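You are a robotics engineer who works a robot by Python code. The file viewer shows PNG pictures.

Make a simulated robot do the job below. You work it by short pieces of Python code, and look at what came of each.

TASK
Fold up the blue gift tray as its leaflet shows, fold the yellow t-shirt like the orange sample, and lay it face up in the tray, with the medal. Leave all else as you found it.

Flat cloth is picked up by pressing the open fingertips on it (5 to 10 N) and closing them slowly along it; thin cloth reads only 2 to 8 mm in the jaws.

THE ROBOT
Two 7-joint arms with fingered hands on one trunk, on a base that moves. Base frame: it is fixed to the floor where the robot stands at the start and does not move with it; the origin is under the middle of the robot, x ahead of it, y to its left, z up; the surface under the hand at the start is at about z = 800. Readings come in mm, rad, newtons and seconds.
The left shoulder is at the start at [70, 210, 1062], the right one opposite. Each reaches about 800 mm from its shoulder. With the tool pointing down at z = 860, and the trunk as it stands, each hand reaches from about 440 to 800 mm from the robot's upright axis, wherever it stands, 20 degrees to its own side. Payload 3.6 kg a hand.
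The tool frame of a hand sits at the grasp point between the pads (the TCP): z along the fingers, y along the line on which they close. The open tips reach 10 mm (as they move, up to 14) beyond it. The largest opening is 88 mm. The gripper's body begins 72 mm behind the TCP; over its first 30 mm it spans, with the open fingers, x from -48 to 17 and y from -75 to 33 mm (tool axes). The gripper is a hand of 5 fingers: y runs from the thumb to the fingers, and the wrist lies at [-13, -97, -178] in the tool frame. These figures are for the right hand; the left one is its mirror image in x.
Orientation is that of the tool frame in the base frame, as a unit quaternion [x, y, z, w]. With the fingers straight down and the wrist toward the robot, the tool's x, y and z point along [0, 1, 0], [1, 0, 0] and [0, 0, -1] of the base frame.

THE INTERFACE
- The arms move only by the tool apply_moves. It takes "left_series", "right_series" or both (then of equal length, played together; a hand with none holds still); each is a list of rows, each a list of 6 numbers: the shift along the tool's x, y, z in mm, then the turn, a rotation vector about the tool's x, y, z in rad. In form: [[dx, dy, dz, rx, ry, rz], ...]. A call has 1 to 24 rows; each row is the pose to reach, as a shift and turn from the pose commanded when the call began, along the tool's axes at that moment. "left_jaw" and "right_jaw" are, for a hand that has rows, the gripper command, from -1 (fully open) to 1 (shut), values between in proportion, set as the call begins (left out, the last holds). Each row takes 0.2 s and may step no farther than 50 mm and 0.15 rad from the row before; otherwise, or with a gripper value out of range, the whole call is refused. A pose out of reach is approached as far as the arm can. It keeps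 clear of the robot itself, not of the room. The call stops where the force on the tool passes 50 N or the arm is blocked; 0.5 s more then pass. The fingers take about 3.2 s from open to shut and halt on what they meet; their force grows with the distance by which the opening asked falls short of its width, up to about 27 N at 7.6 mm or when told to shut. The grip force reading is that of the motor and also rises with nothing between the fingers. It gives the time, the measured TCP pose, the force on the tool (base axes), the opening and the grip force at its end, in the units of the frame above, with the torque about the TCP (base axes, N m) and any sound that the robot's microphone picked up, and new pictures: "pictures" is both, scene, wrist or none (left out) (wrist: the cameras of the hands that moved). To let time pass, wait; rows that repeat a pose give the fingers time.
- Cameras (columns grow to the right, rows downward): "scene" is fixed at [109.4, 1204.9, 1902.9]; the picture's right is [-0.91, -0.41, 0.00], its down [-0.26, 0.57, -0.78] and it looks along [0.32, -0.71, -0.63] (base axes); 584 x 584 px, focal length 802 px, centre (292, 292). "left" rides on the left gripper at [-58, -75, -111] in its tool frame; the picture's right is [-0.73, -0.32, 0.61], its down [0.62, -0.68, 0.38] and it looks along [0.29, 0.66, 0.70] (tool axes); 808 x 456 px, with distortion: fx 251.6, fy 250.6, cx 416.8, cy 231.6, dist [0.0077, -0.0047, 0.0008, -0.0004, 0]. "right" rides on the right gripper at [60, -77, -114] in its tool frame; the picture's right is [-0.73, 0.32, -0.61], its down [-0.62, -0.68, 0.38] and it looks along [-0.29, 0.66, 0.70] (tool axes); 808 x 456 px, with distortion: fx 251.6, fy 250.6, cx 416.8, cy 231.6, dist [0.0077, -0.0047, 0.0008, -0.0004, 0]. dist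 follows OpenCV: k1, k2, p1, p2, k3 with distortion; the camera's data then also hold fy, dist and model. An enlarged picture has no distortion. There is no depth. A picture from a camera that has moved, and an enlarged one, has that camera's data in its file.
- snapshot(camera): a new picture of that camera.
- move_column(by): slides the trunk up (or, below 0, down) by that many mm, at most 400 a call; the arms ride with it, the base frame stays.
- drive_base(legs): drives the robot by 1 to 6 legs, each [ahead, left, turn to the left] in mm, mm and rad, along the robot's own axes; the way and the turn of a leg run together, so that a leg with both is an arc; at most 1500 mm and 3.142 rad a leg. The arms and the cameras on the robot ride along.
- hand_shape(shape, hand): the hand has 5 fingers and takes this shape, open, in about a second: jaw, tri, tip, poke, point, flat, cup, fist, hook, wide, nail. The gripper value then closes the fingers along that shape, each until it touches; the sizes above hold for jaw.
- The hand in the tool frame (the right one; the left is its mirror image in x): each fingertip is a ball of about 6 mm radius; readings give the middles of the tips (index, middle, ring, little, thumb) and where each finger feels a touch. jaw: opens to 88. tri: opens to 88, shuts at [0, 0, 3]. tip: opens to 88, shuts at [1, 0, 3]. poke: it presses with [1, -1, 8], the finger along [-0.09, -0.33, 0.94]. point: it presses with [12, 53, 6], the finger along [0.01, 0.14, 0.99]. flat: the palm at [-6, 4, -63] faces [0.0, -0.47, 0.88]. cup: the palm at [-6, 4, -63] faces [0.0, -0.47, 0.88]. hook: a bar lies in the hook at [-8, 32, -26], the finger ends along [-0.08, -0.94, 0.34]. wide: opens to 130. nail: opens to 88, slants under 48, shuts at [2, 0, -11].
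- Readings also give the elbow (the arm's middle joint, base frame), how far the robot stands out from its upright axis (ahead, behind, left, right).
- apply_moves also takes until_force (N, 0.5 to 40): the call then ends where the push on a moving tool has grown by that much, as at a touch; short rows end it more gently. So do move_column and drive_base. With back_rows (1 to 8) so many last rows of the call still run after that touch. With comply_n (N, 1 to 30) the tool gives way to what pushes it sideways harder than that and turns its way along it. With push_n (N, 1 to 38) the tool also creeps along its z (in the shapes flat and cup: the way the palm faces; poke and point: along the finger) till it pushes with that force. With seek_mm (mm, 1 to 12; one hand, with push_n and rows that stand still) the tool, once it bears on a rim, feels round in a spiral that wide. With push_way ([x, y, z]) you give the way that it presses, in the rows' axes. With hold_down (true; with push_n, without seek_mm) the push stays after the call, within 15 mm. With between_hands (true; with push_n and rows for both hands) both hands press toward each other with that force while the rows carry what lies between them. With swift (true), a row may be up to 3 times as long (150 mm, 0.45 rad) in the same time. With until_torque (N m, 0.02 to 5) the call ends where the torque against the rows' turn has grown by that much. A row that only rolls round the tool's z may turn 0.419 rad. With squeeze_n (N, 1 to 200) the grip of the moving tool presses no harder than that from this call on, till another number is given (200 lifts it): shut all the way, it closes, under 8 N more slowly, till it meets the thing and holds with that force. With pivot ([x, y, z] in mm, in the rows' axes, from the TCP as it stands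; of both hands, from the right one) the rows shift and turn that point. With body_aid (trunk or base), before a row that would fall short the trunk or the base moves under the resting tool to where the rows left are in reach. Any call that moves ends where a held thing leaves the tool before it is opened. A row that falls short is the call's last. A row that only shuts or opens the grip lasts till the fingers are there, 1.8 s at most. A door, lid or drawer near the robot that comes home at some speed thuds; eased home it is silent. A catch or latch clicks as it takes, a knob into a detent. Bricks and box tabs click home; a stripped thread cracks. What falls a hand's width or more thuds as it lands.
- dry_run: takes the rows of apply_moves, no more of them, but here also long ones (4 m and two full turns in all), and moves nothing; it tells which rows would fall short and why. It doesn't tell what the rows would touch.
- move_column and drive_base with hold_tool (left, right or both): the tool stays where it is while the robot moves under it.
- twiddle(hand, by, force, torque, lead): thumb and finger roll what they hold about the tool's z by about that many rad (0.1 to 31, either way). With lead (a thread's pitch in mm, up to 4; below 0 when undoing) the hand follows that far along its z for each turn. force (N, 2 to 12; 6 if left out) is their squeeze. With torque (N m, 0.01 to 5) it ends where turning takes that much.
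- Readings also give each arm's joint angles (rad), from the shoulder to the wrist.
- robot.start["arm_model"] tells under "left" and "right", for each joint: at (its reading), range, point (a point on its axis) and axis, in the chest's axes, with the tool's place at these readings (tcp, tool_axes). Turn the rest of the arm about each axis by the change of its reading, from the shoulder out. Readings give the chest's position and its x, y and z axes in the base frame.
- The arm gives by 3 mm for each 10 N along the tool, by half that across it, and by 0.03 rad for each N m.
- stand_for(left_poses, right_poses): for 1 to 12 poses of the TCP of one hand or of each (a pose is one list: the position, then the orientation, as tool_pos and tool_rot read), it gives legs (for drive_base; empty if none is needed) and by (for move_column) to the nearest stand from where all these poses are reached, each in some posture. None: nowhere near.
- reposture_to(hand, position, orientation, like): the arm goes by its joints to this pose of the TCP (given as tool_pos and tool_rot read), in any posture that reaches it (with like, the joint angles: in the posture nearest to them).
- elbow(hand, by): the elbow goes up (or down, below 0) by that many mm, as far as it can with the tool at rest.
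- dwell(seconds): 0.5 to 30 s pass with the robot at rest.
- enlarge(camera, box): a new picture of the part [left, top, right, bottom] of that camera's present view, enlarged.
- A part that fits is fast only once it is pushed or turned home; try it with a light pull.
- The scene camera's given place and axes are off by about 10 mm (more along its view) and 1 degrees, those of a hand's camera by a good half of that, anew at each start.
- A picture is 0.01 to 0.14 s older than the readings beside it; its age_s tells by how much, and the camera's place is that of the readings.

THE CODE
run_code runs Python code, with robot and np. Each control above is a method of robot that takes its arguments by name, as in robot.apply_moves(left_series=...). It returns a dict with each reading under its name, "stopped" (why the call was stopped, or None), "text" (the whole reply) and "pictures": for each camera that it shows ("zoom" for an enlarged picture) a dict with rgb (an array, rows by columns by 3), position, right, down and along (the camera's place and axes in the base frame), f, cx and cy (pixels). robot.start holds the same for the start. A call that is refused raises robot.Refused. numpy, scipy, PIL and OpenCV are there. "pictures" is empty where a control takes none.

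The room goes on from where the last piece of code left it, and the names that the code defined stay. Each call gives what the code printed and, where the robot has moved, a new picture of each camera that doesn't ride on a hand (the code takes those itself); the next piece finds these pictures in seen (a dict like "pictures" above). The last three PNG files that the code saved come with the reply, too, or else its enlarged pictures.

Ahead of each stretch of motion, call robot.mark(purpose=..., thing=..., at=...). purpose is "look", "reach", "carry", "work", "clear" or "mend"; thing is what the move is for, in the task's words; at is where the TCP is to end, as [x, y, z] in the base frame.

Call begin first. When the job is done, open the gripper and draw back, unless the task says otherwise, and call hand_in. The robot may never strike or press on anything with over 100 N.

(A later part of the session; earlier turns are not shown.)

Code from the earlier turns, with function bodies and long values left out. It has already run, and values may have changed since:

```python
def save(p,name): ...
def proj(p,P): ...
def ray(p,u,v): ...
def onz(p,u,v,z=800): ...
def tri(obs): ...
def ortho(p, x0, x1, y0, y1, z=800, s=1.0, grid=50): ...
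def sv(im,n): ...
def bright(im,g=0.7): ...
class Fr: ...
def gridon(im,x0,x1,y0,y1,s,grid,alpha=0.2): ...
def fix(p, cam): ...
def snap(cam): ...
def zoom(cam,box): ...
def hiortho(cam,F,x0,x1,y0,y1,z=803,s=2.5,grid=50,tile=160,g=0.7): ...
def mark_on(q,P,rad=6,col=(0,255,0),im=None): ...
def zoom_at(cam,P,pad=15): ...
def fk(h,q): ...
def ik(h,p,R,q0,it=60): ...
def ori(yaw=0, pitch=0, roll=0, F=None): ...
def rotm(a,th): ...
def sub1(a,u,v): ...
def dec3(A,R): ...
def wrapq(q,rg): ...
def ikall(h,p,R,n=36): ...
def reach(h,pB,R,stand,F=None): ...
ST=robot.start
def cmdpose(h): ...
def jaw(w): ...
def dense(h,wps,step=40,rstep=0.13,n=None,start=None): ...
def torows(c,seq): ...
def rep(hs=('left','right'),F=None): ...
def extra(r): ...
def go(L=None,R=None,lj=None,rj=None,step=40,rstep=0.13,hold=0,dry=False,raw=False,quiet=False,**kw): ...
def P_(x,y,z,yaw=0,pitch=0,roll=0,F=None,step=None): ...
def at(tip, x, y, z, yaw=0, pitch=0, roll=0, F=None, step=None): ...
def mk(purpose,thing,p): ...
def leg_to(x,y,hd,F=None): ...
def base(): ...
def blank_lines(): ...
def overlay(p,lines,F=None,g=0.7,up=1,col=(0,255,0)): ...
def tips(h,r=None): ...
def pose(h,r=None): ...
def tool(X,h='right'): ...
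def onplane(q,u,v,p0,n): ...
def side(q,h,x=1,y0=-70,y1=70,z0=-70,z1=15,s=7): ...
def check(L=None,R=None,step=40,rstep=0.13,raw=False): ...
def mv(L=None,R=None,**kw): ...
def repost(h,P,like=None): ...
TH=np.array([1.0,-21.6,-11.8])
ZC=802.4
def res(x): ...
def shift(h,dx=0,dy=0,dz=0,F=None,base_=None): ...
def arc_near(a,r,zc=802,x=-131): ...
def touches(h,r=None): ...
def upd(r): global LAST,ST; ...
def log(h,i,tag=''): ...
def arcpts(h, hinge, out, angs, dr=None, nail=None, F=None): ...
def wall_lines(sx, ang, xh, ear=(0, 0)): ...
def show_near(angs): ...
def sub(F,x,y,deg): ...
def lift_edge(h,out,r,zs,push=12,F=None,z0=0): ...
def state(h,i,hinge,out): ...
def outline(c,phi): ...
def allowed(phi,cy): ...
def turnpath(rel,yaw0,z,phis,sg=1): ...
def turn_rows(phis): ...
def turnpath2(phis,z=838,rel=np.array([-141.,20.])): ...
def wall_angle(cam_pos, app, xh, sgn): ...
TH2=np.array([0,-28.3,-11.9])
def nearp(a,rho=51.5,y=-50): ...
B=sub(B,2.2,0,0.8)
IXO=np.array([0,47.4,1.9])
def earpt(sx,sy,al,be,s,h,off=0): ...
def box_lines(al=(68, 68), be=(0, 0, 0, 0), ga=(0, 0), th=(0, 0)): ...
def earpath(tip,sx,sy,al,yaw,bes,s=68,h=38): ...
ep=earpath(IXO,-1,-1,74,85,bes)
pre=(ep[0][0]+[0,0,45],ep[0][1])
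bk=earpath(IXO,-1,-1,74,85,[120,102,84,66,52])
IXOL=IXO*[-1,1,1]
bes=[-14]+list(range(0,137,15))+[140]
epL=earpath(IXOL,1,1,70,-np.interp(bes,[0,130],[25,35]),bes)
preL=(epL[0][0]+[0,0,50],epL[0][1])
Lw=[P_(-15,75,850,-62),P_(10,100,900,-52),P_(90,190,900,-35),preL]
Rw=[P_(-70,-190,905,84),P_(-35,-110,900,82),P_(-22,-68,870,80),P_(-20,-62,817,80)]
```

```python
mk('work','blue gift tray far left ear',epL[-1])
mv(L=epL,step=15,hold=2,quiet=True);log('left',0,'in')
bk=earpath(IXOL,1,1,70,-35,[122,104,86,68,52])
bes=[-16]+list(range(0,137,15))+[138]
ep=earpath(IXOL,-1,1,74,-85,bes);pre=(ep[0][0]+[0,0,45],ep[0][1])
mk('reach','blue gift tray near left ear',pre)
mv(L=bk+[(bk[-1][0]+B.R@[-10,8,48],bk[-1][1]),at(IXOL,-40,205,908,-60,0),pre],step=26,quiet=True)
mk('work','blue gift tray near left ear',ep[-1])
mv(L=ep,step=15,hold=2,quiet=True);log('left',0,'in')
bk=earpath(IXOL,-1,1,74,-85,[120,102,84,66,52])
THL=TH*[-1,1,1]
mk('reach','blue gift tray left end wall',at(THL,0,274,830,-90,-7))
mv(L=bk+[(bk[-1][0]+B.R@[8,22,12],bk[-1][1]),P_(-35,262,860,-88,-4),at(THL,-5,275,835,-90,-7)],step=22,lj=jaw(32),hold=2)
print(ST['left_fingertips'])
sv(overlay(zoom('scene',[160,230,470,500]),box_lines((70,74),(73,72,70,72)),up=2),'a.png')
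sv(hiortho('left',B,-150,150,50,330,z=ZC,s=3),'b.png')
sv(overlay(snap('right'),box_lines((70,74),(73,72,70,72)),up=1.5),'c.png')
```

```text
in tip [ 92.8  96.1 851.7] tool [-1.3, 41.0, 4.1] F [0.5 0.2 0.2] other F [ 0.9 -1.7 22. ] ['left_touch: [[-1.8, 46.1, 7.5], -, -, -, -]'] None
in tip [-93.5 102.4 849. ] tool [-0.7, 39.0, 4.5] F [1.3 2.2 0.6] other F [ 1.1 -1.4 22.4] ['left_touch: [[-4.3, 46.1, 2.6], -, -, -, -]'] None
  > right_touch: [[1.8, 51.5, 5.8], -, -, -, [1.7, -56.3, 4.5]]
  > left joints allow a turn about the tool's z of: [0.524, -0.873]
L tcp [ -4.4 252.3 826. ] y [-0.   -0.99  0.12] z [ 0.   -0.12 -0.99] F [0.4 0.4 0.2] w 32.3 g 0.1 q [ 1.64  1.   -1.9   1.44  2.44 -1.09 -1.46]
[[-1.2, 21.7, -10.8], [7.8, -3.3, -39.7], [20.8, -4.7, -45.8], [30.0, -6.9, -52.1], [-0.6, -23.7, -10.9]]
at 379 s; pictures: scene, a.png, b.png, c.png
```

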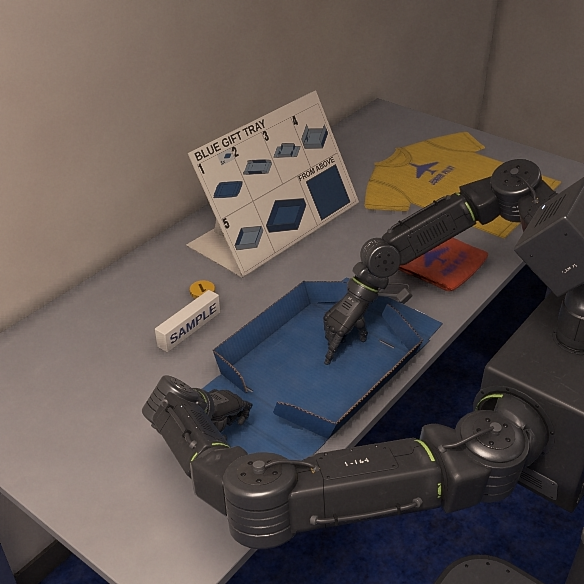

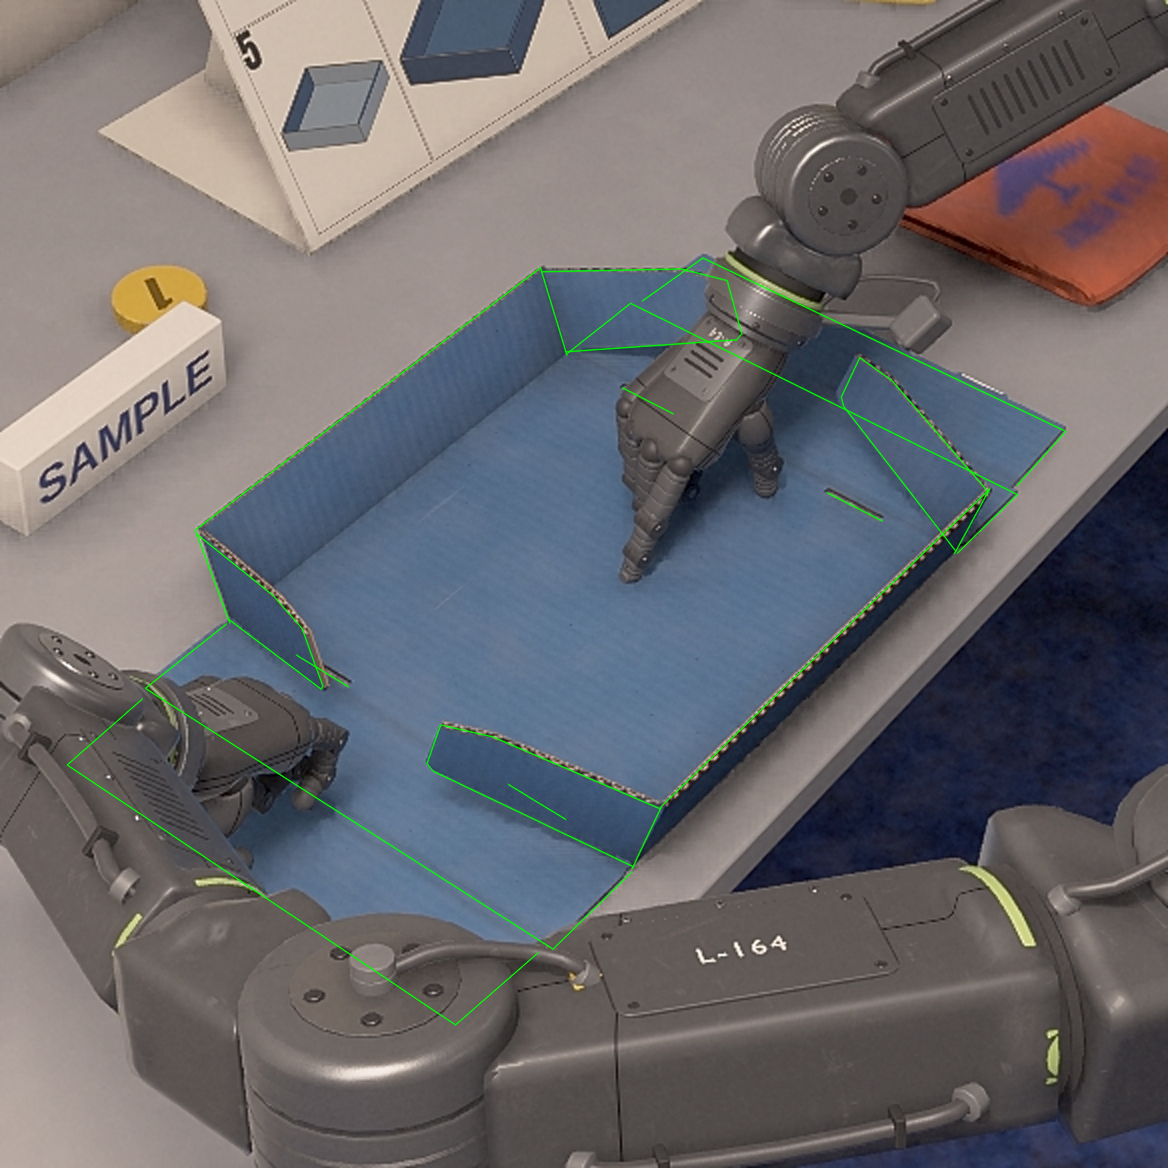

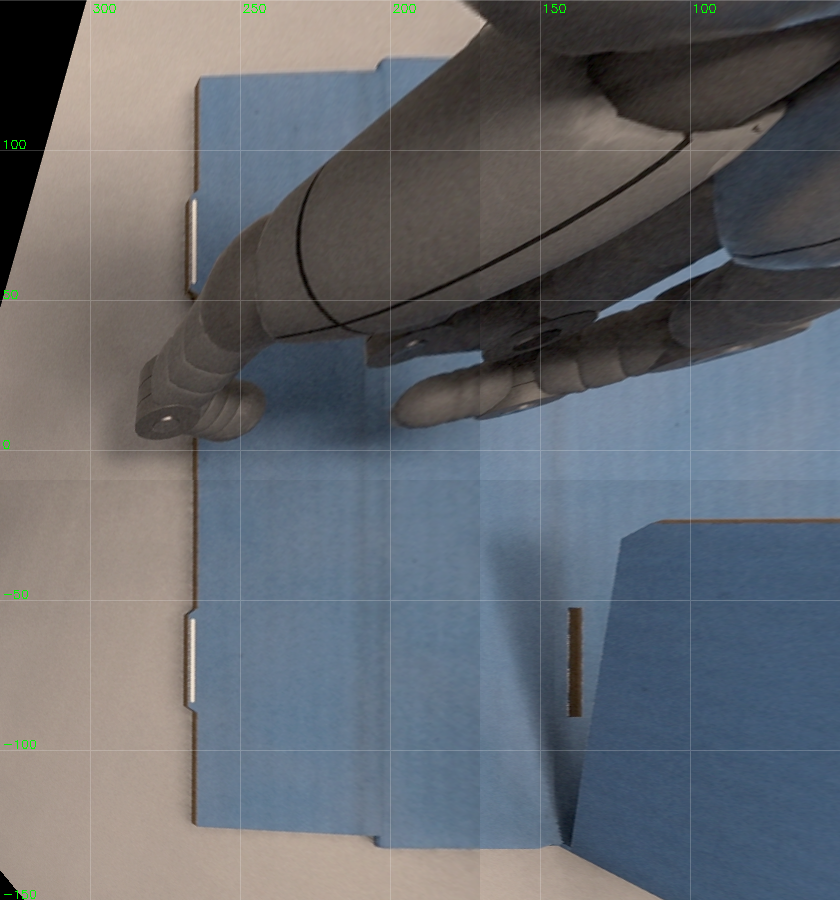

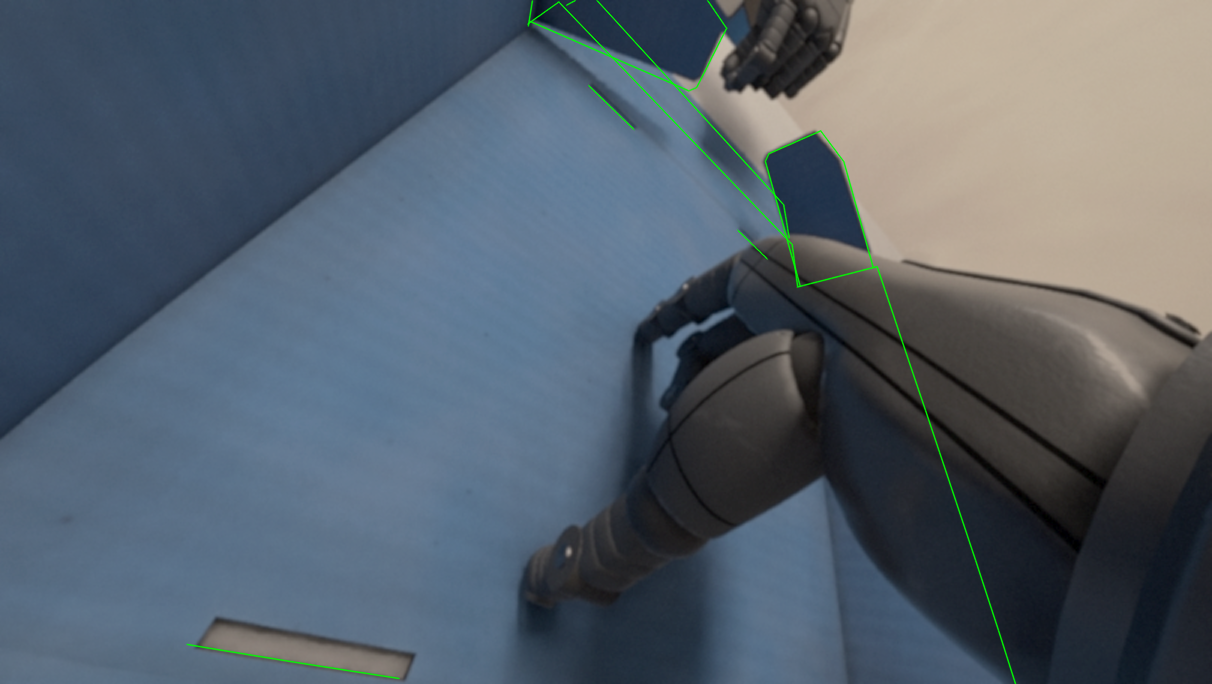

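```python
def state(h,i,hinge,out,pr=True):
    out=np.array([*out,0.]);t=B.l(tips(h))[i];n=t-3.2*out-[0,0,5.0]-np.array(hinge,float)
    a=np.arctan2(n[2],n@out);F=np.array(ST[h+'_ft_force'])@B.R
    er=np.cos(a)*out+[0,0,np.sin(a)];et=-np.sin(a)*out+[0,0,np.cos(a)]
    if pr: print('  ang %.1f r %.1f Fr %.1f Ft %.1f'%(np.degrees(a),np.hypot(n[2],n@out),F@er,-F@et),ST[h+'_fingertips'][i],'w',ST[h+'_grip_width'],touches(h))
    return a,F@er,er,et
mk('work','blue gift tray left end wall',at(THL,-5,255,850,-90,-7))
go(R=[cmdpose('right')]*2,raw=True,push_n=28,hold_down=True,quiet=True)
THL=np.array([-0.8,-22.5,-11.4])
mv(L=[at(THL,-5,274,810.5,-90,-7)],step=10,quiet=True)
go(L=[shift('left',0,0,-8)],step=1.5,until_force=2.5,quiet=True);log('left',4,'table')
go(L=[shift('left',0,-16,0)],step=2,until_force=10,quiet=True);log('left',4,'edge')
go(L=[shift('left',0,-1.2,2)],step=1.2,quiet=True)
H=(0,142,801.2)
for k in range(4):
    a,Fr_,er,et=state('left',4,H,(0,1))
    if Fr_<2.5: break
    L_=(4,7,10,12)[k]
    d=L_*(et-er*L_/242)-er*np.clip((10-Fr_)*0.4,0,2.0)
    go(L=[shift('left',*d)],step=4,quiet=True)
a,Fr_,er,et=state('left',4,H,(0,1))
sv(bright(snap('left')['rgb'],.6),'b.png')
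sv(bright(zoom('scene',[140,300,380,500])['rgb'],.6),'c.png')
```

```text
> left_touch: [-, -, -, -, [-0.2, -23.1, -5.0]]
  > right_touch: [[1.7, 50.3, 6.2], -, -, -, [2.7, -57.1, 4.7]]
  > left joints allow a turn about the tool's z of: [0.524, -0.873]
  > stopped in row 6 (left hand): the force on the tool changed by as much as was asked; the commanded pose now lies on the row's line, as far along as the tool got
STOPPED stopped in row 6 (left hand): the force on the tool changed by as much as was asked; the commanded pose now lies on the row's line, as far along as the tool got
table tip [ -4.6 275.  806.1] tool [-1.0, -22.9, -11.4] F [-0.1  0.9  0.6] other F [ 0.8 -1.7 27.7] ['left_touch: [-, -, -, -, [-0.2, -23.1, -5.0]]'] stopped in row 6 (left hand): the force on the tool changed by as much as was asked; the commanded pose now lies on the row's line, as far along as the tool got
  > left_touch: [-, -, -, -, [0.8, -19.9, -4.9]]
  > right_touch: [[3.1, 51.7, 5.8], -, -, -, [3.1, -56.8, 5.7]]
  > left joints allow a turn about the tool's z of: [0.524, -0.698]
  > stopped in row 8 (left hand): the force on the tool changed by as much as was asked; the commanded pose now lies on the row's line, as far along as the tool got
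STOPPED stopped in row 8 (left hand): the force on the tool changed by as much as was asked; the commanded pose now lies on the row's line, as far along as the tool got
edge tip [ -4.  268.5 805.7] tool [-0.7, -24.1, -10.7] F [ 1.   5.4 -0.6] other F [ 1.5 -3.  27.2] ['left_touch: [-, -, -, -, [0.8, -19.9, -4.9]]'] stopped in row 8 (left hand): the force on the tool changed by as much as was asked; the commanded pose now lies on the row's line, as far along as the tool got
  ang 0.1 r 123.5 Fr 7.7 Ft 1.3 [-0.7, -24.1, -10.7] w 32.6 ['left_touch: [-, -, -, -, [0.7, -19.7, -5.0]]']
  ang 1.9 r 123.7 Fr 12.8 Ft 0.8 [-0.7, -24.1, -10.7] w 33.0 ['left_touch: [-, -, -, -, [2.0, -18.5, -5.1]]']
  ang 5.4 r 122.9 Fr 10.9 Ft 1.4 [-0.7, -24.1, -10.7] w 32.6 ['left_touch: [-, -, -, -, [1.5, -19.9, -3.8]]']
  ang 10.2 r 123.0 Fr 10.3 Ft 1.3 [-0.7, -24.1, -10.7] w 33.0 ['left_touch: [-, -, -, -, [1.8, -19.9, -4.8]]']
  ang 16.2 r 121.9 Fr 8.5 Ft 2.1 [-2.4, -23.2, -11.0] w 32.6 ['left_touch: [-, -, -, -, [2.2, -19.9, -4.0]]']
at 395 s; pictures: scene, b.png, c.png
```

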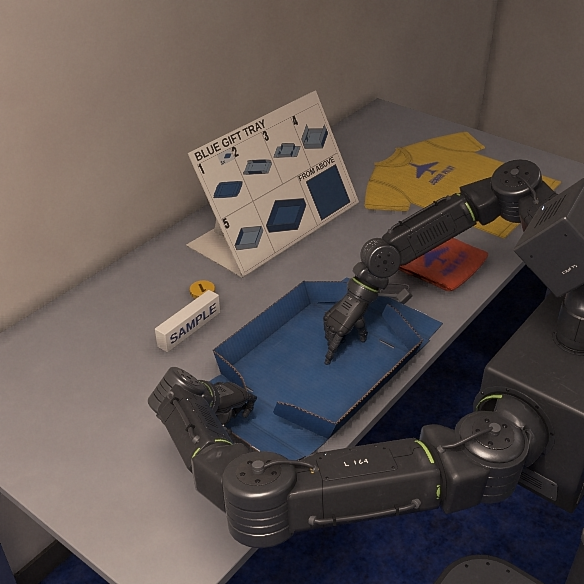

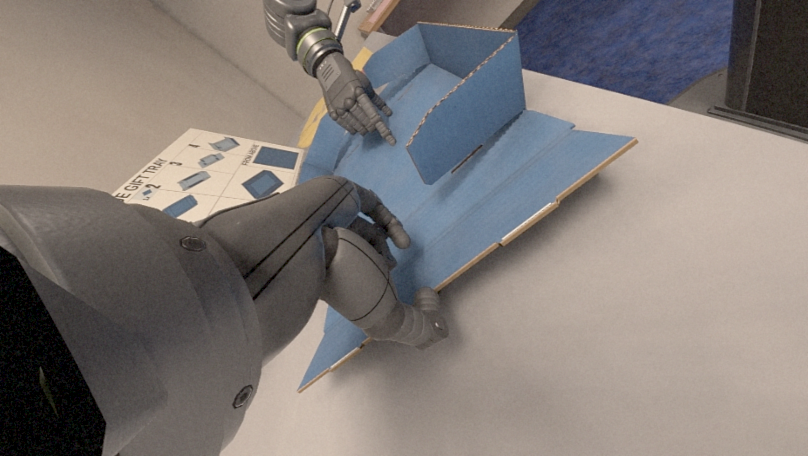

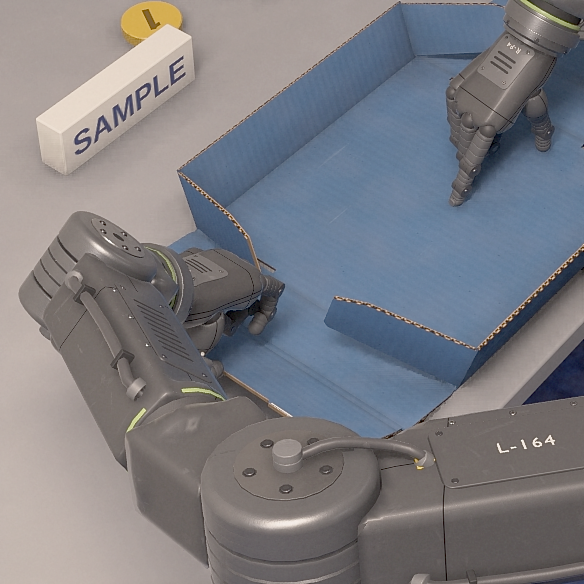

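```python
def lift_on(h,H,out,steps,want):
    for L_ in steps:
        a,Fr_,er,et=state(h,4,H,out)
        if not touches(h) and Fr_<1.5: break
        d=L_*(et-er*L_/242)-er*np.clip((want-Fr_)*0.4,-1,2.0)
        go(**{h[0].upper():[shift(h,*d)]},step=5,quiet=True)
    return state(h,4,H,out)
mk('work','blue gift tray left end wall',at(THL,-5,228,895,-90,-7))
lift_on('left',H,(0,1),[14,16,16,16],7.5)
sv(bright(snap('left')['rgb'],.6),'b.png')
sv(bright(zoom('scene',[140,300,380,500])['rgb'],.6),'c.png')
```

```text
ang 16.2 r 121.9 Fr 8.5 Ft 2.1 [-2.4, -23.2, -11.0] w 32.6 ['left_touch: [-, -, -, -, [2.2, -19.9, -4.0]]']
  ang 24.5 r 116.2 Fr 0.2 Ft 0.4 [-2.3, -19.0, -11.6] w 30.9 []
  ang 24.5 r 116.2 Fr 0.2 Ft 0.4 [-2.3, -19.0, -11.6] w 30.9 []
at 399 s; pictures: scene, b.png, c.png
```

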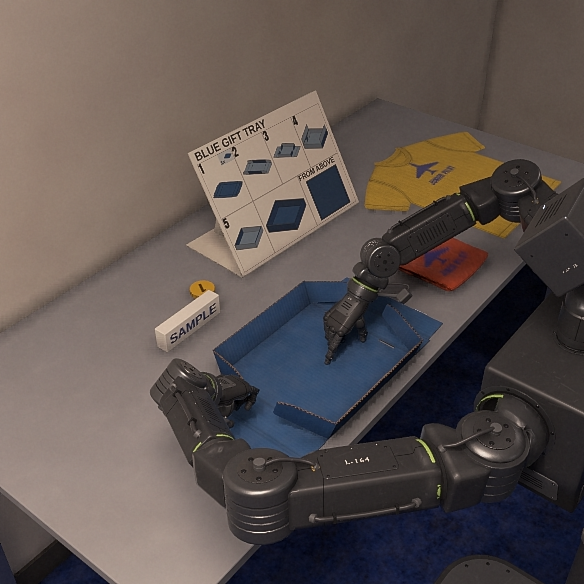

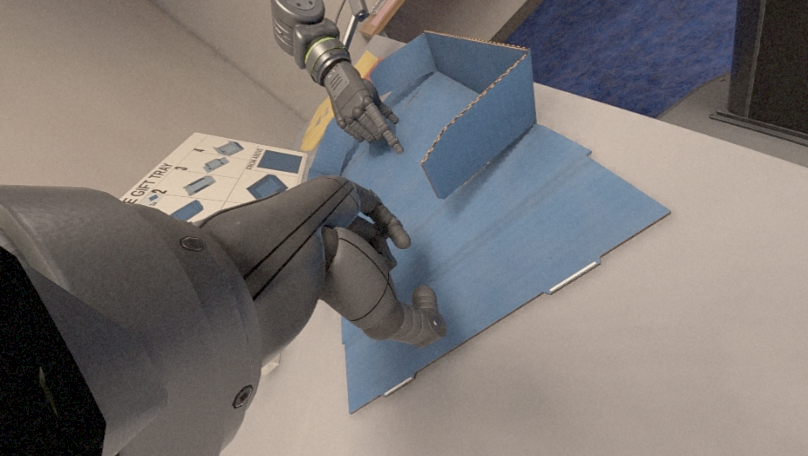

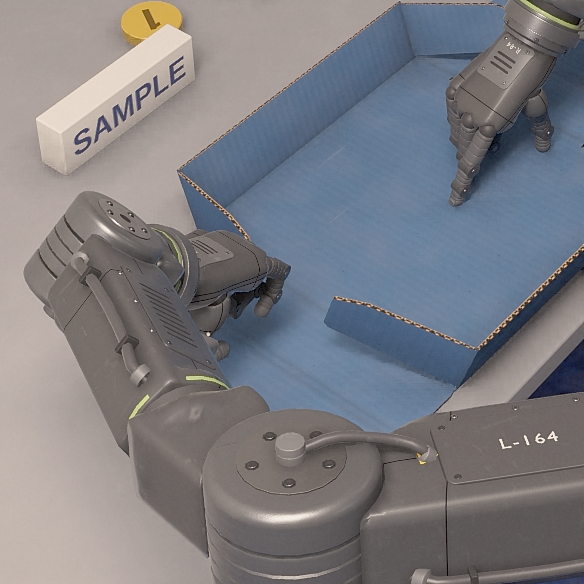

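```python
TH2L=TH2*[-1,1,1]
for sx in (-440,-512,-550):
    for yaw in (-90,-70,-55):
        P=at(TH2L,-115,258,790,yaw,-22);print(sx,yaw,reach('left',B.l(P[0]),P[1],[sx,0,0,1062]))
    for nm,P in (('top',at(TH2L,0,148,915,-90,-7)),('pinch',P_(0,138,830,-90,0)),('pinch far',P_(70,138,830,-90,0))):
        print(sx,nm,reach('left',B.l(P[0]),P[1],[sx,0,0,1062]))
sv(hiortho('left',B,-240,150,50,330,z=800,s=2.5),'b.png')
sv(hiortho('scene',B,-240,240,-330,330,z=800,s=2,tile=240),'a.png')
```

```text
-440 -90 d352 | w+1 m0.43 q[-0.   1.4 -0.4  2.1 -0.8  0.9  1.6] e[ 92. 513. -51.] | w-1 m0.43 q[-0.   1.4 -0.4  2.1  2.3 -0.9 -1.5] e[ 92. 513. -51.]
-440 -70 d318 | w+1 m0.29 q[-0.5  1.9 -0.3  2.2  0.2  0.4  0.8] e[132. 504.  67.] | w-1 m0.29 q[-0.6  2.  -0.3  2.2 -2.6 -0.5 -2.7] e[162. 487.  95.]
-440 -55 d290 | w+1 m0.19 q[-0.4  1.9 -0.5  2.3  1.   0.3  0.1] e[122. 504.  74.] | w-1 m0.19 q[-0.7  1.   0.4  2.3  1.6 -0.8 -0.8] e[ -12.  468. -149.]
-440 top d386 | w+1 m0.53 q[ 2.   1.  -2.   1.9 -0.8  0.8  2.2] e[255. 445.  64.] | w-1 m0.51 q[ 2.   1.  -2.   1.9  2.4 -0.8 -1. ] e[255. 445.  64.]
-440 pinch d390 | w+1 m0.57 q[ 1.8  1.  -2.   1.9 -1.   0.8  2.2] e[265. 444.  27.] | w-1 m0.57 q[ 1.8  1.  -2.   1.9  2.1 -0.8 -0.9] e[265. 444.  27.]
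-440 pinch far d459 | w+1 m0.49 q[ 1.7  0.8 -1.9  1.6 -0.9  0.9  2.1] e[300. 411.  16.] | w-1 m0.49 q[ 1.7  0.8 -1.9  1.6  2.2 -0.9 -1.1] e[300. 411.  16.]
-512 -90 d410 | w+1 m0.50 q[ 1.3  1.3 -1.8  1.8 -0.6  0.9  1.5] e[167. 500. -29.] | w-1 m0.42 q[ 0.8  1.3 -1.1  1.8  2.4 -1.  -1.5] e[153. 499. -64.]
-512 -70 d373 | w+1 m0.52 q[ 0.1  1.3 -0.4  2.  -1.   0.8  2. ] e[104. 501. -94.] | w-1 m0.52 q[ 0.1  1.3 -0.4  2.   2.1 -0.8 -1.2] e[104. 501. -94.]
-512 -55 d343 | w+1 m0.39 q[-0.2  1.2 -0.1  2.1 -1.4  0.7  2.4] e[  70.  491. -127.] | w-1 m0.39 q[-0.2  1.2 -0.1  2.1  1.7 -0.7 -0.8] e[  70.  491. -127.]
-512 top d458 | w+1 m0.47 q[ 1.8  0.8 -1.9  1.6 -0.7  0.9  2. ] e[294. 411.  53.] | w-1 m0.43 q[ 1.8  0.8 -1.9  1.6  2.4 -0.9 -1.1] e[294. 411.  53.]
-512 pinch d461 | w+1 m0.49 q[ 1.7  0.8 -1.9  1.6 -0.9  0.9  2.1] e[301. 410.  16.] | w-1 m0.49 q[ 1.7  0.8 -1.9  1.6  2.2 -0.9 -1.1] e[301. 410.  16.]
-512 pinch far d531 | w+1 m0.40 q[ 1.7  0.6 -2.   1.2 -0.7  1.   1.8] e[339. 353.  24.] | w-1 m0.37 q[ 1.7  0.6 -2.   1.2  2.5 -1.  -1.3] e[339. 353.  24.]
-550 -90 d442 | w+1 m0.44 q[ 1.3  1.2 -1.7  1.7 -0.6  1.   1.5] e[196. 487. -36.] | w-1 m0.36 q[ 1.   1.2 -1.3  1.7  2.4 -1.  -1.5] e[184. 486. -70.]
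-550 -70 d404 | w+1 m0.65 q[ 0.8  1.3 -1.1  1.9 -0.8  0.7  1.8] e[149. 500. -63.] | w-1 m0.61 q[ 0.4  1.2 -0.7  1.9  2.1 -0.8 -1.2] e[137. 493. -99.]
-550 -55 d373 | w+1 m0.52 q[ 0.1  1.1 -0.3  2.  -1.4  0.7  2.4] e[ 105.  486. -132.] | w-1 m0.52 q[ 0.1  1.1 -0.3  2.   1.7 -0.7 -0.8] e[ 105.  486. -132.]
-550 top d496 | w+1 m0.45 q[ 1.9  0.7 -2.1  1.4 -0.5  1.   1.9] e[315. 378.  74.] | w-1 m0.39 q[ 1.8  0.7 -1.9  1.4  2.5 -1.  -1.2] e[315. 388.  46.]
-550 pinch d499 | w+1 m0.49 q[ 1.8  0.7 -2.1  1.4 -0.7  0.9  1.9] e[323. 377.  36.] | w-1 m0.41 q[ 1.6  0.7 -1.9  1.4  2.3 -1.  -1.2] e[320. 386.   8.]
-550 pinch far d568 | w+1 m0.29 q[ 1.7  0.4 -2.2  0.9 -0.4  1.1  1.7] e[359. 306.  22.] | w-1 m0.26 q[ 1.6  0.4 -2.   0.9  2.5 -1.2 -1.4] e[357. 313.   7.]
at 410 s; pictures: b.png, a.png
```

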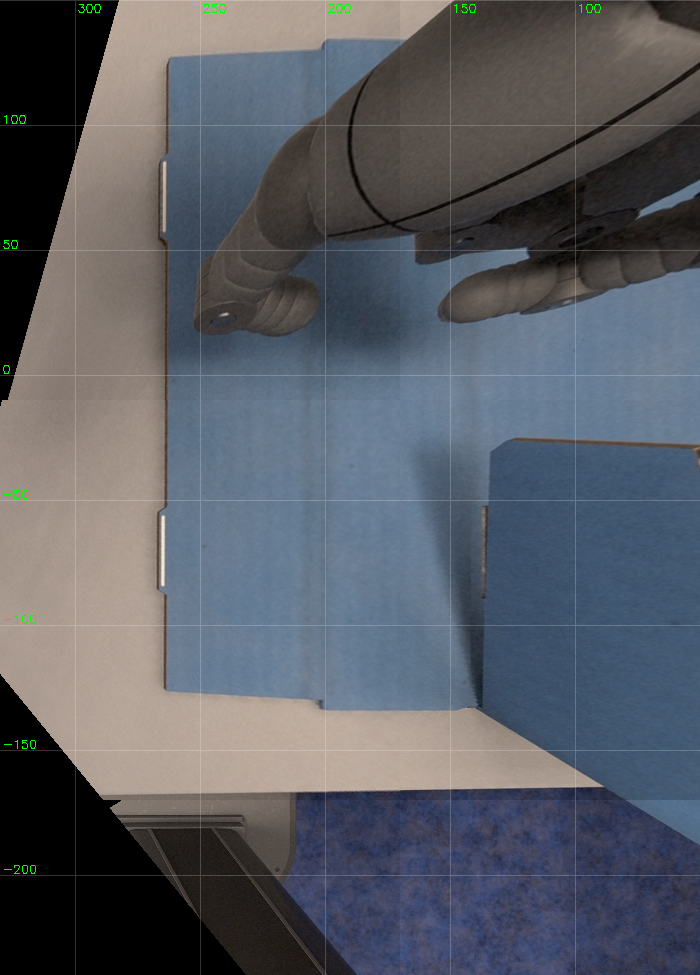

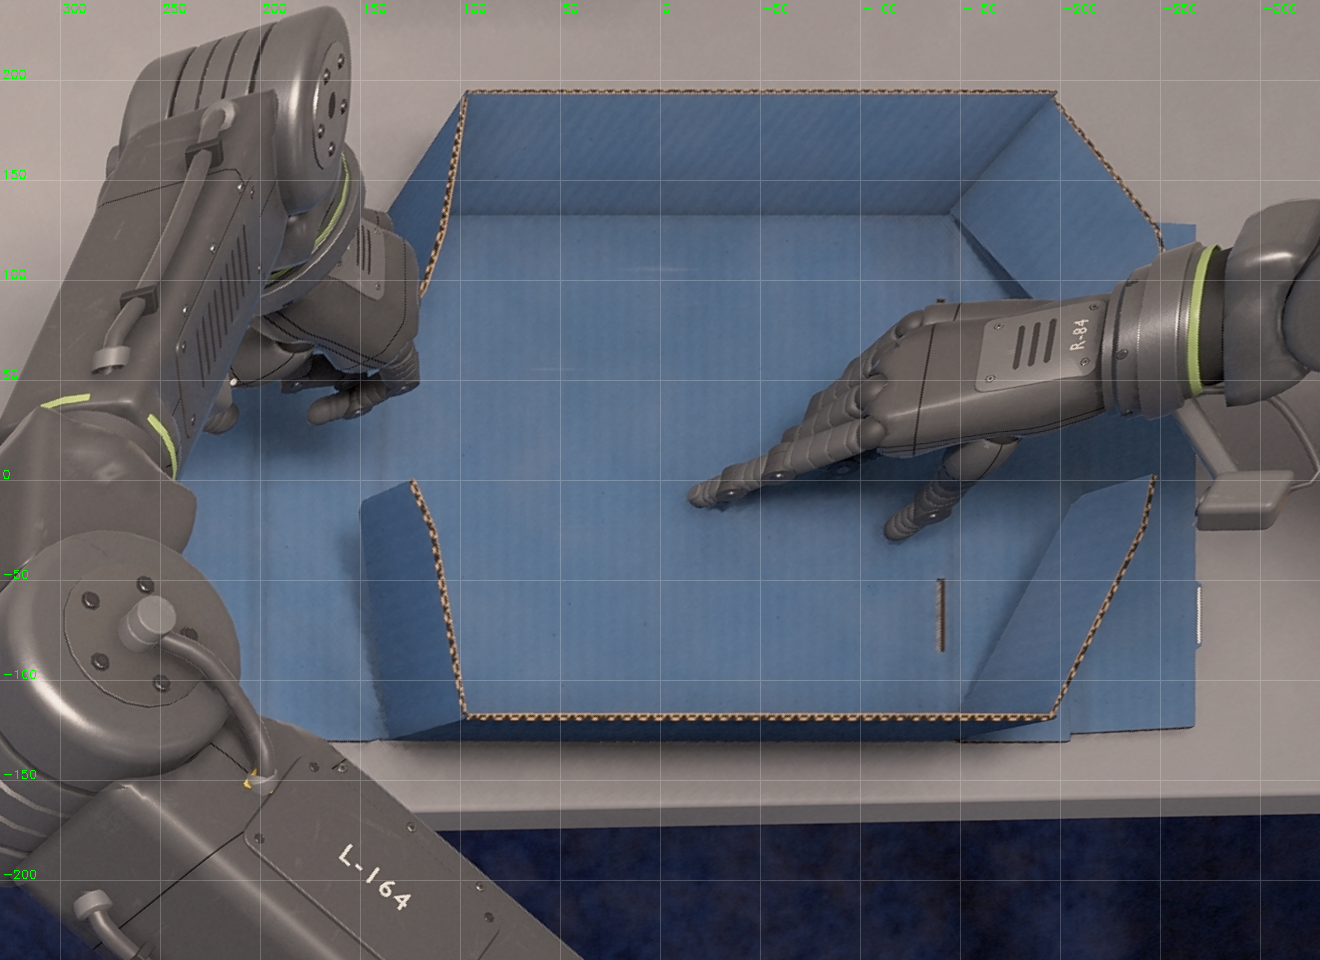

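```python
B=sub(B,1.2,-0.8,0)
mk('carry','blue gift tray',P_(-88,-62,810,80))
go(R=[cmdpose('right')]*3,raw=True,push_n=12,hold_down=True,quiet=True)
p0=B.l(pose('right')[0])
r=upd(robot.drive_base(legs=[[-69,0,0]]));extra(r);base();rep()
d=B.l(pose('right')[0])-p0;print(d)
B=sub(B,d[0],d[1],0)
sv(hiortho('scene',B,-240,240,-330,330,z=ZC,s=2,tile=240),'a.png')
sv(hiortho('left',B,-240,150,50,330,z=801,s=2.5),'b.png')
```

```text
> right_touch: [[5.9, 45.6, 8.5], -, -, -, [0.2, -51.2, 6.5]]
base [-584.9    0.9] 0.3 chest z 1062.5 t 413.2
L tcp [-71.6 230.6 845.4] y [-0.   -0.99  0.12] z [ 0.   -0.12 -0.99] F [ 0.6  0.8 -0.1] w 32.0 g 0.0 q [ 1.64  0.99 -1.84  1.49  2.39 -1.09 -1.36]
R tcp [-90.3 -61.3 810.2] y [0.17 0.99 0.02] z [ 0.    0.02 -1.  ] F [-2.9 -2.4 15.2] w 72.8 g 0.0 q [ 1.75  0.68 -2.05  1.75  2.07 -0.59 -0.66]
[-69.38714334  -1.06034841   1.2       ]
at 423 s; pictures: scene, a.png, b.png
```

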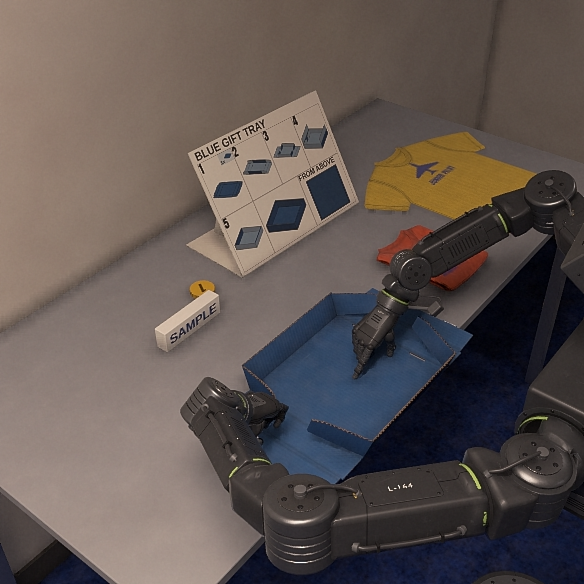

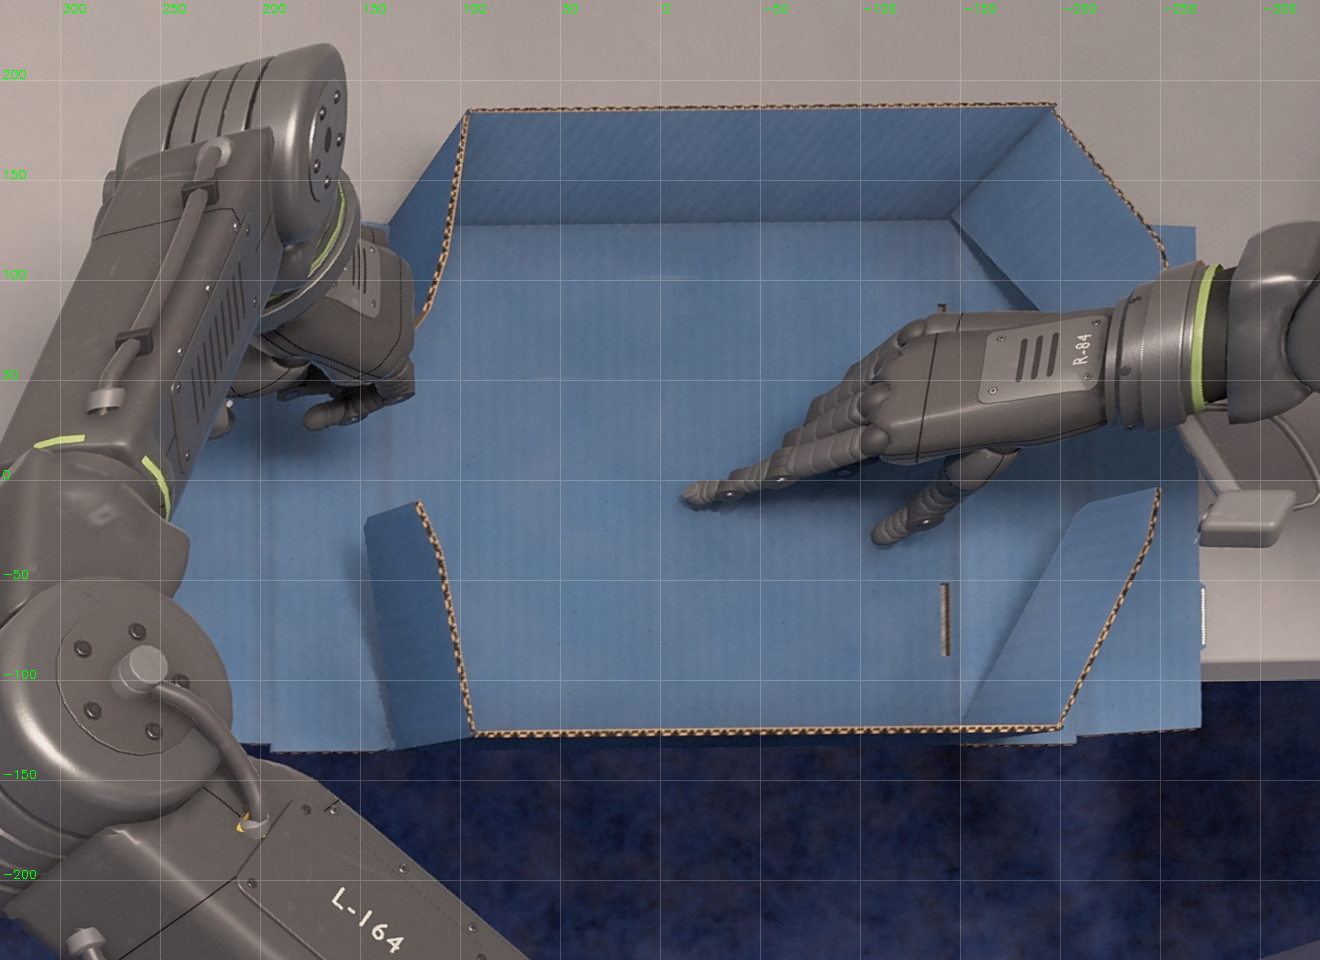

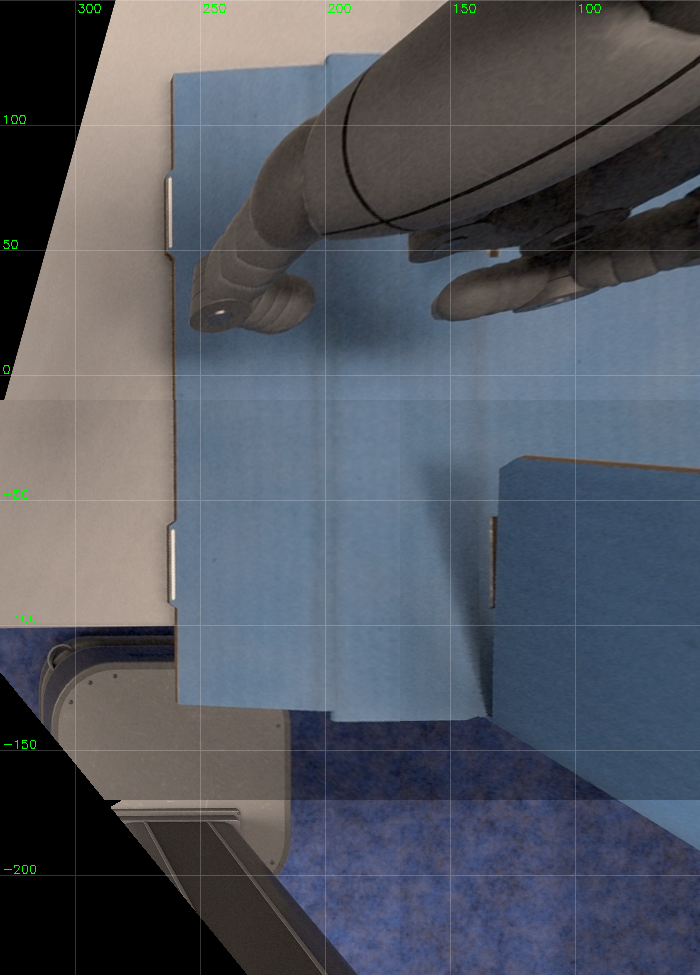

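```python
B=sub(B,-3.2,-2,0.6)
def endp(sy,a,rho=113):
    pitch=np.interp(a,[0,20,80],[-22,-20,-8]);x=np.interp(a,[10,55],[-113,-15]);ar=np.radians(a)
    return at(TH2*[-sy,1,1],x,sy*(141.5+rho*np.cos(ar)),801.2+rho*np.sin(ar),-90*sy,pitch)
go(R=[cmdpose('right')]*2,raw=True,push_n=26,hold_down=True,quiet=True)
Lw=[at(TH2L,-60,285,845,-90,-14),at(TH2L,-110,288,815,-90,-21),at(TH2L,-113,283,790,-90,-22)]
print(check(L=Lw+[endp(1,a) for a in (-6,10,30,50,70,90)]))
mk('reach','blue gift tray left end wall',Lw[-1])
mv(L=Lw,lj=jaw(43),step=16)
print(B.l(tips('left'))[[0,4]].round(1),ST['left_elbow'])
sv(bright(snap('left')['rgb'],.6),'b.png')
```

```text
(True, 'every row is in reach')
  > left_touch: [[-3.1, 26.3, -4.2], -, -, -, -]
  > right_touch: [[2.1, 49.6, 6.7], -, -, -, [2.5, -54.4, 6.2]]
  > left joints allow a turn about the tool's z of: [1.92, -0.698]
L tcp [-113.   252.2  789.9] y [ 0.   -0.93  0.37] z [ 0.   -0.37 -0.93] F [0.  1.  0.7] w 43.5 g 0.0 q [ 1.41  1.34 -1.84  1.82  2.6  -0.94 -1.7 ]
[[-114.   230.7  810.8]
 [-112.6  281.8  789.2]] [257.0, 740.0, 1040.0]
at 431 s; pictures: scene, b.png
```

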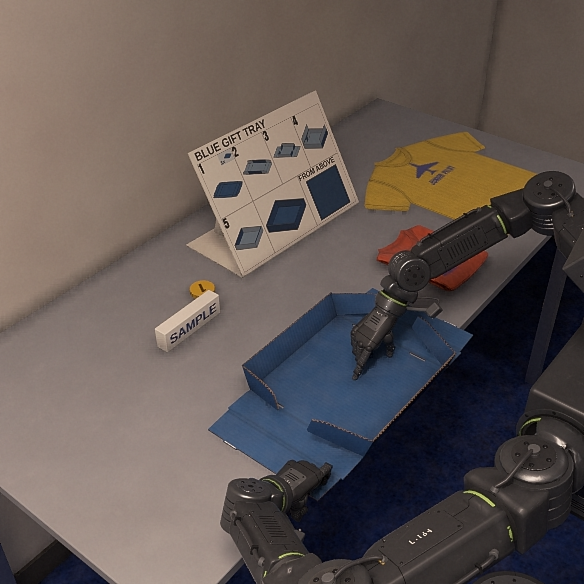

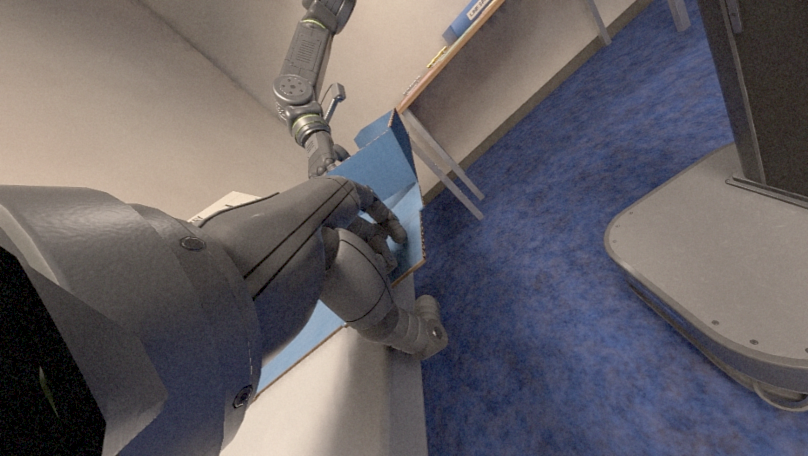

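```python
Lw=[at(TH2L,-113,268,790.5,-90,-22)]+[endp(1,a,111.5) for a in range(-5,76,5)]
mk('work','blue gift tray left end wall',Lw[-1])
mv(L=Lw,step=12,quiet=True);log('left',4,'75')
sv(overlay(snap('left'),box_lines((70,74),(80,80,70,72),(78,0),(0,0)),up=1.5),'b.png')
sv(bright(zoom('scene',[160,250,480,500])['rgb'],.6),'c.png')
sv(bright(snap('right')['rgb'],.6),'a.png')
```

```text
75 tip [-15.7 171.5 907.9] tool [-0.3, -29.1, -11.3] F [ 0.2  3.  -1.1] other F [ 1.4  4.6 26.5] ['left_touch: [-, -, -, -, [-0.8, -23.2, -10.4]]'] None
at 439 s; pictures: scene, b.png, c.png, a.png
```

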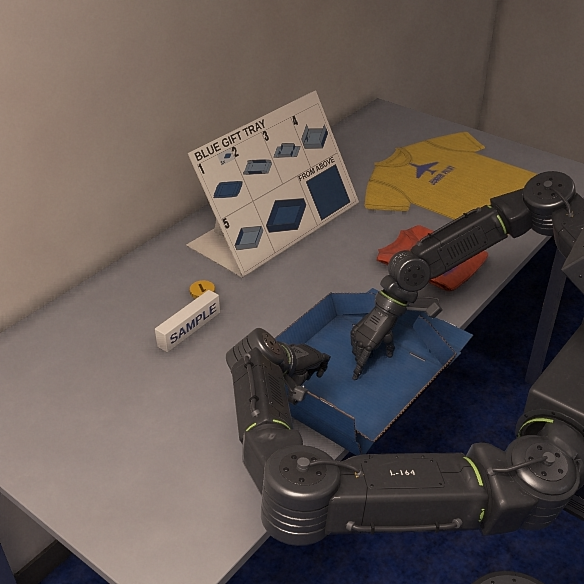

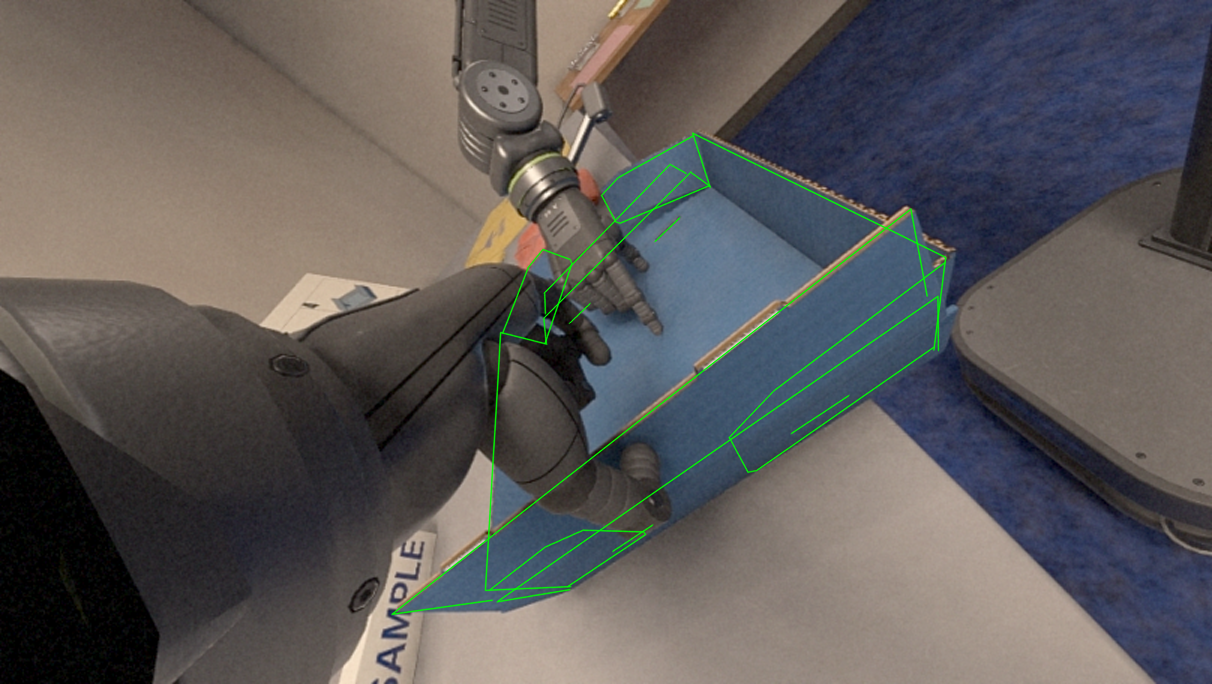

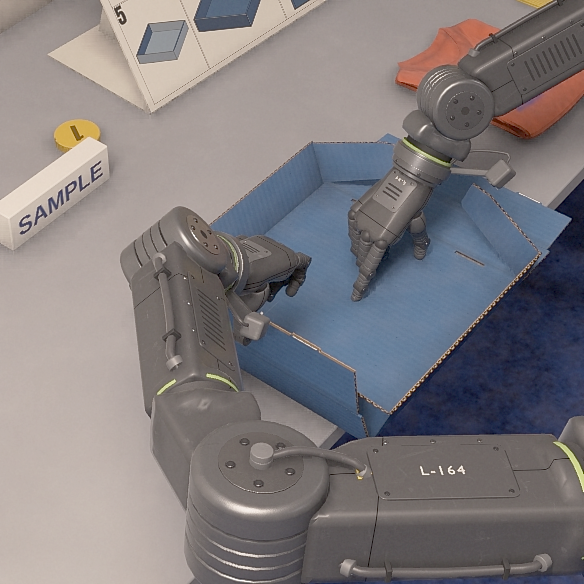

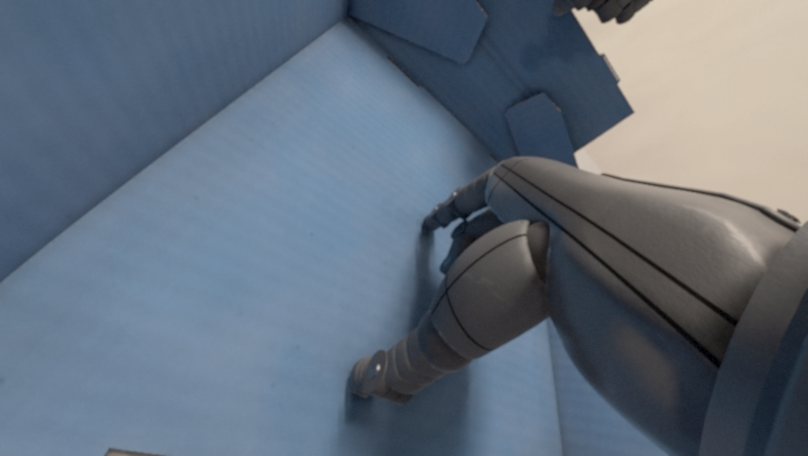

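```python
Lw=[endp(1,a,111) for a in range(80,111,5)]
mk('work','blue gift tray left end wall',endp(1,95,111))
mv(L=Lw,step=5,quiet=True,until_force=4);log('left',4,'stop')
t=B.l(tips('left'))[4];print(np.degrees(np.arctan2(t[2]-801.2,t[1]-141.5)))
sv(overlay(snap('left'),box_lines((70,74),(90,90,70,72),(90,0),(20,0)),up=1.5),'b.png')
sv(overlay(zoom('scene',[200,300,420,480]),box_lines((70,74),(90,90,70,72),(90,0),(20,0)),up=1.5),'c.png')
sv(overlay(snap('right'),box_lines((70,74),(90,90,70,72),(90,0),(20,0)),up=1.5),'a.png')
```

```text
> left_touch: [-, -, -, -, [1.0, -23.7, -3.7]]
  > right_touch: [[2.5, 49.7, 7.3], -, -, -, [2.9, -53.4, 6.0]]
  > left joints allow a turn about the tool's z of: [0.873, -0.524]
  > stopped in row 14 (left hand): the force on the tool changed by as much as was asked; the commanded pose now lies on the row's line, as far along as the tool got
STOPPED stopped in row 14 (left hand): the force on the tool changed by as much as was asked; the commanded pose now lies on the row's line, as far along as the tool got
stop tip [-16.9 115.5 909.9] tool [-2.3, -28.3, -12.2] F [-0.5  3.3  1.1] other F [ 2.5  3.4 26.4] ['left_touch: [-, -, -, -, [1.0, -23.7, -3.7]]'] stopped in row 14 (left hand): the force on the tool changed by as much as was asked; the commanded pose now lies on the row's line, as far along as the tool got
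103.47492714497105
at 446 s; pictures: scene, b.png, c.png, a.png
```

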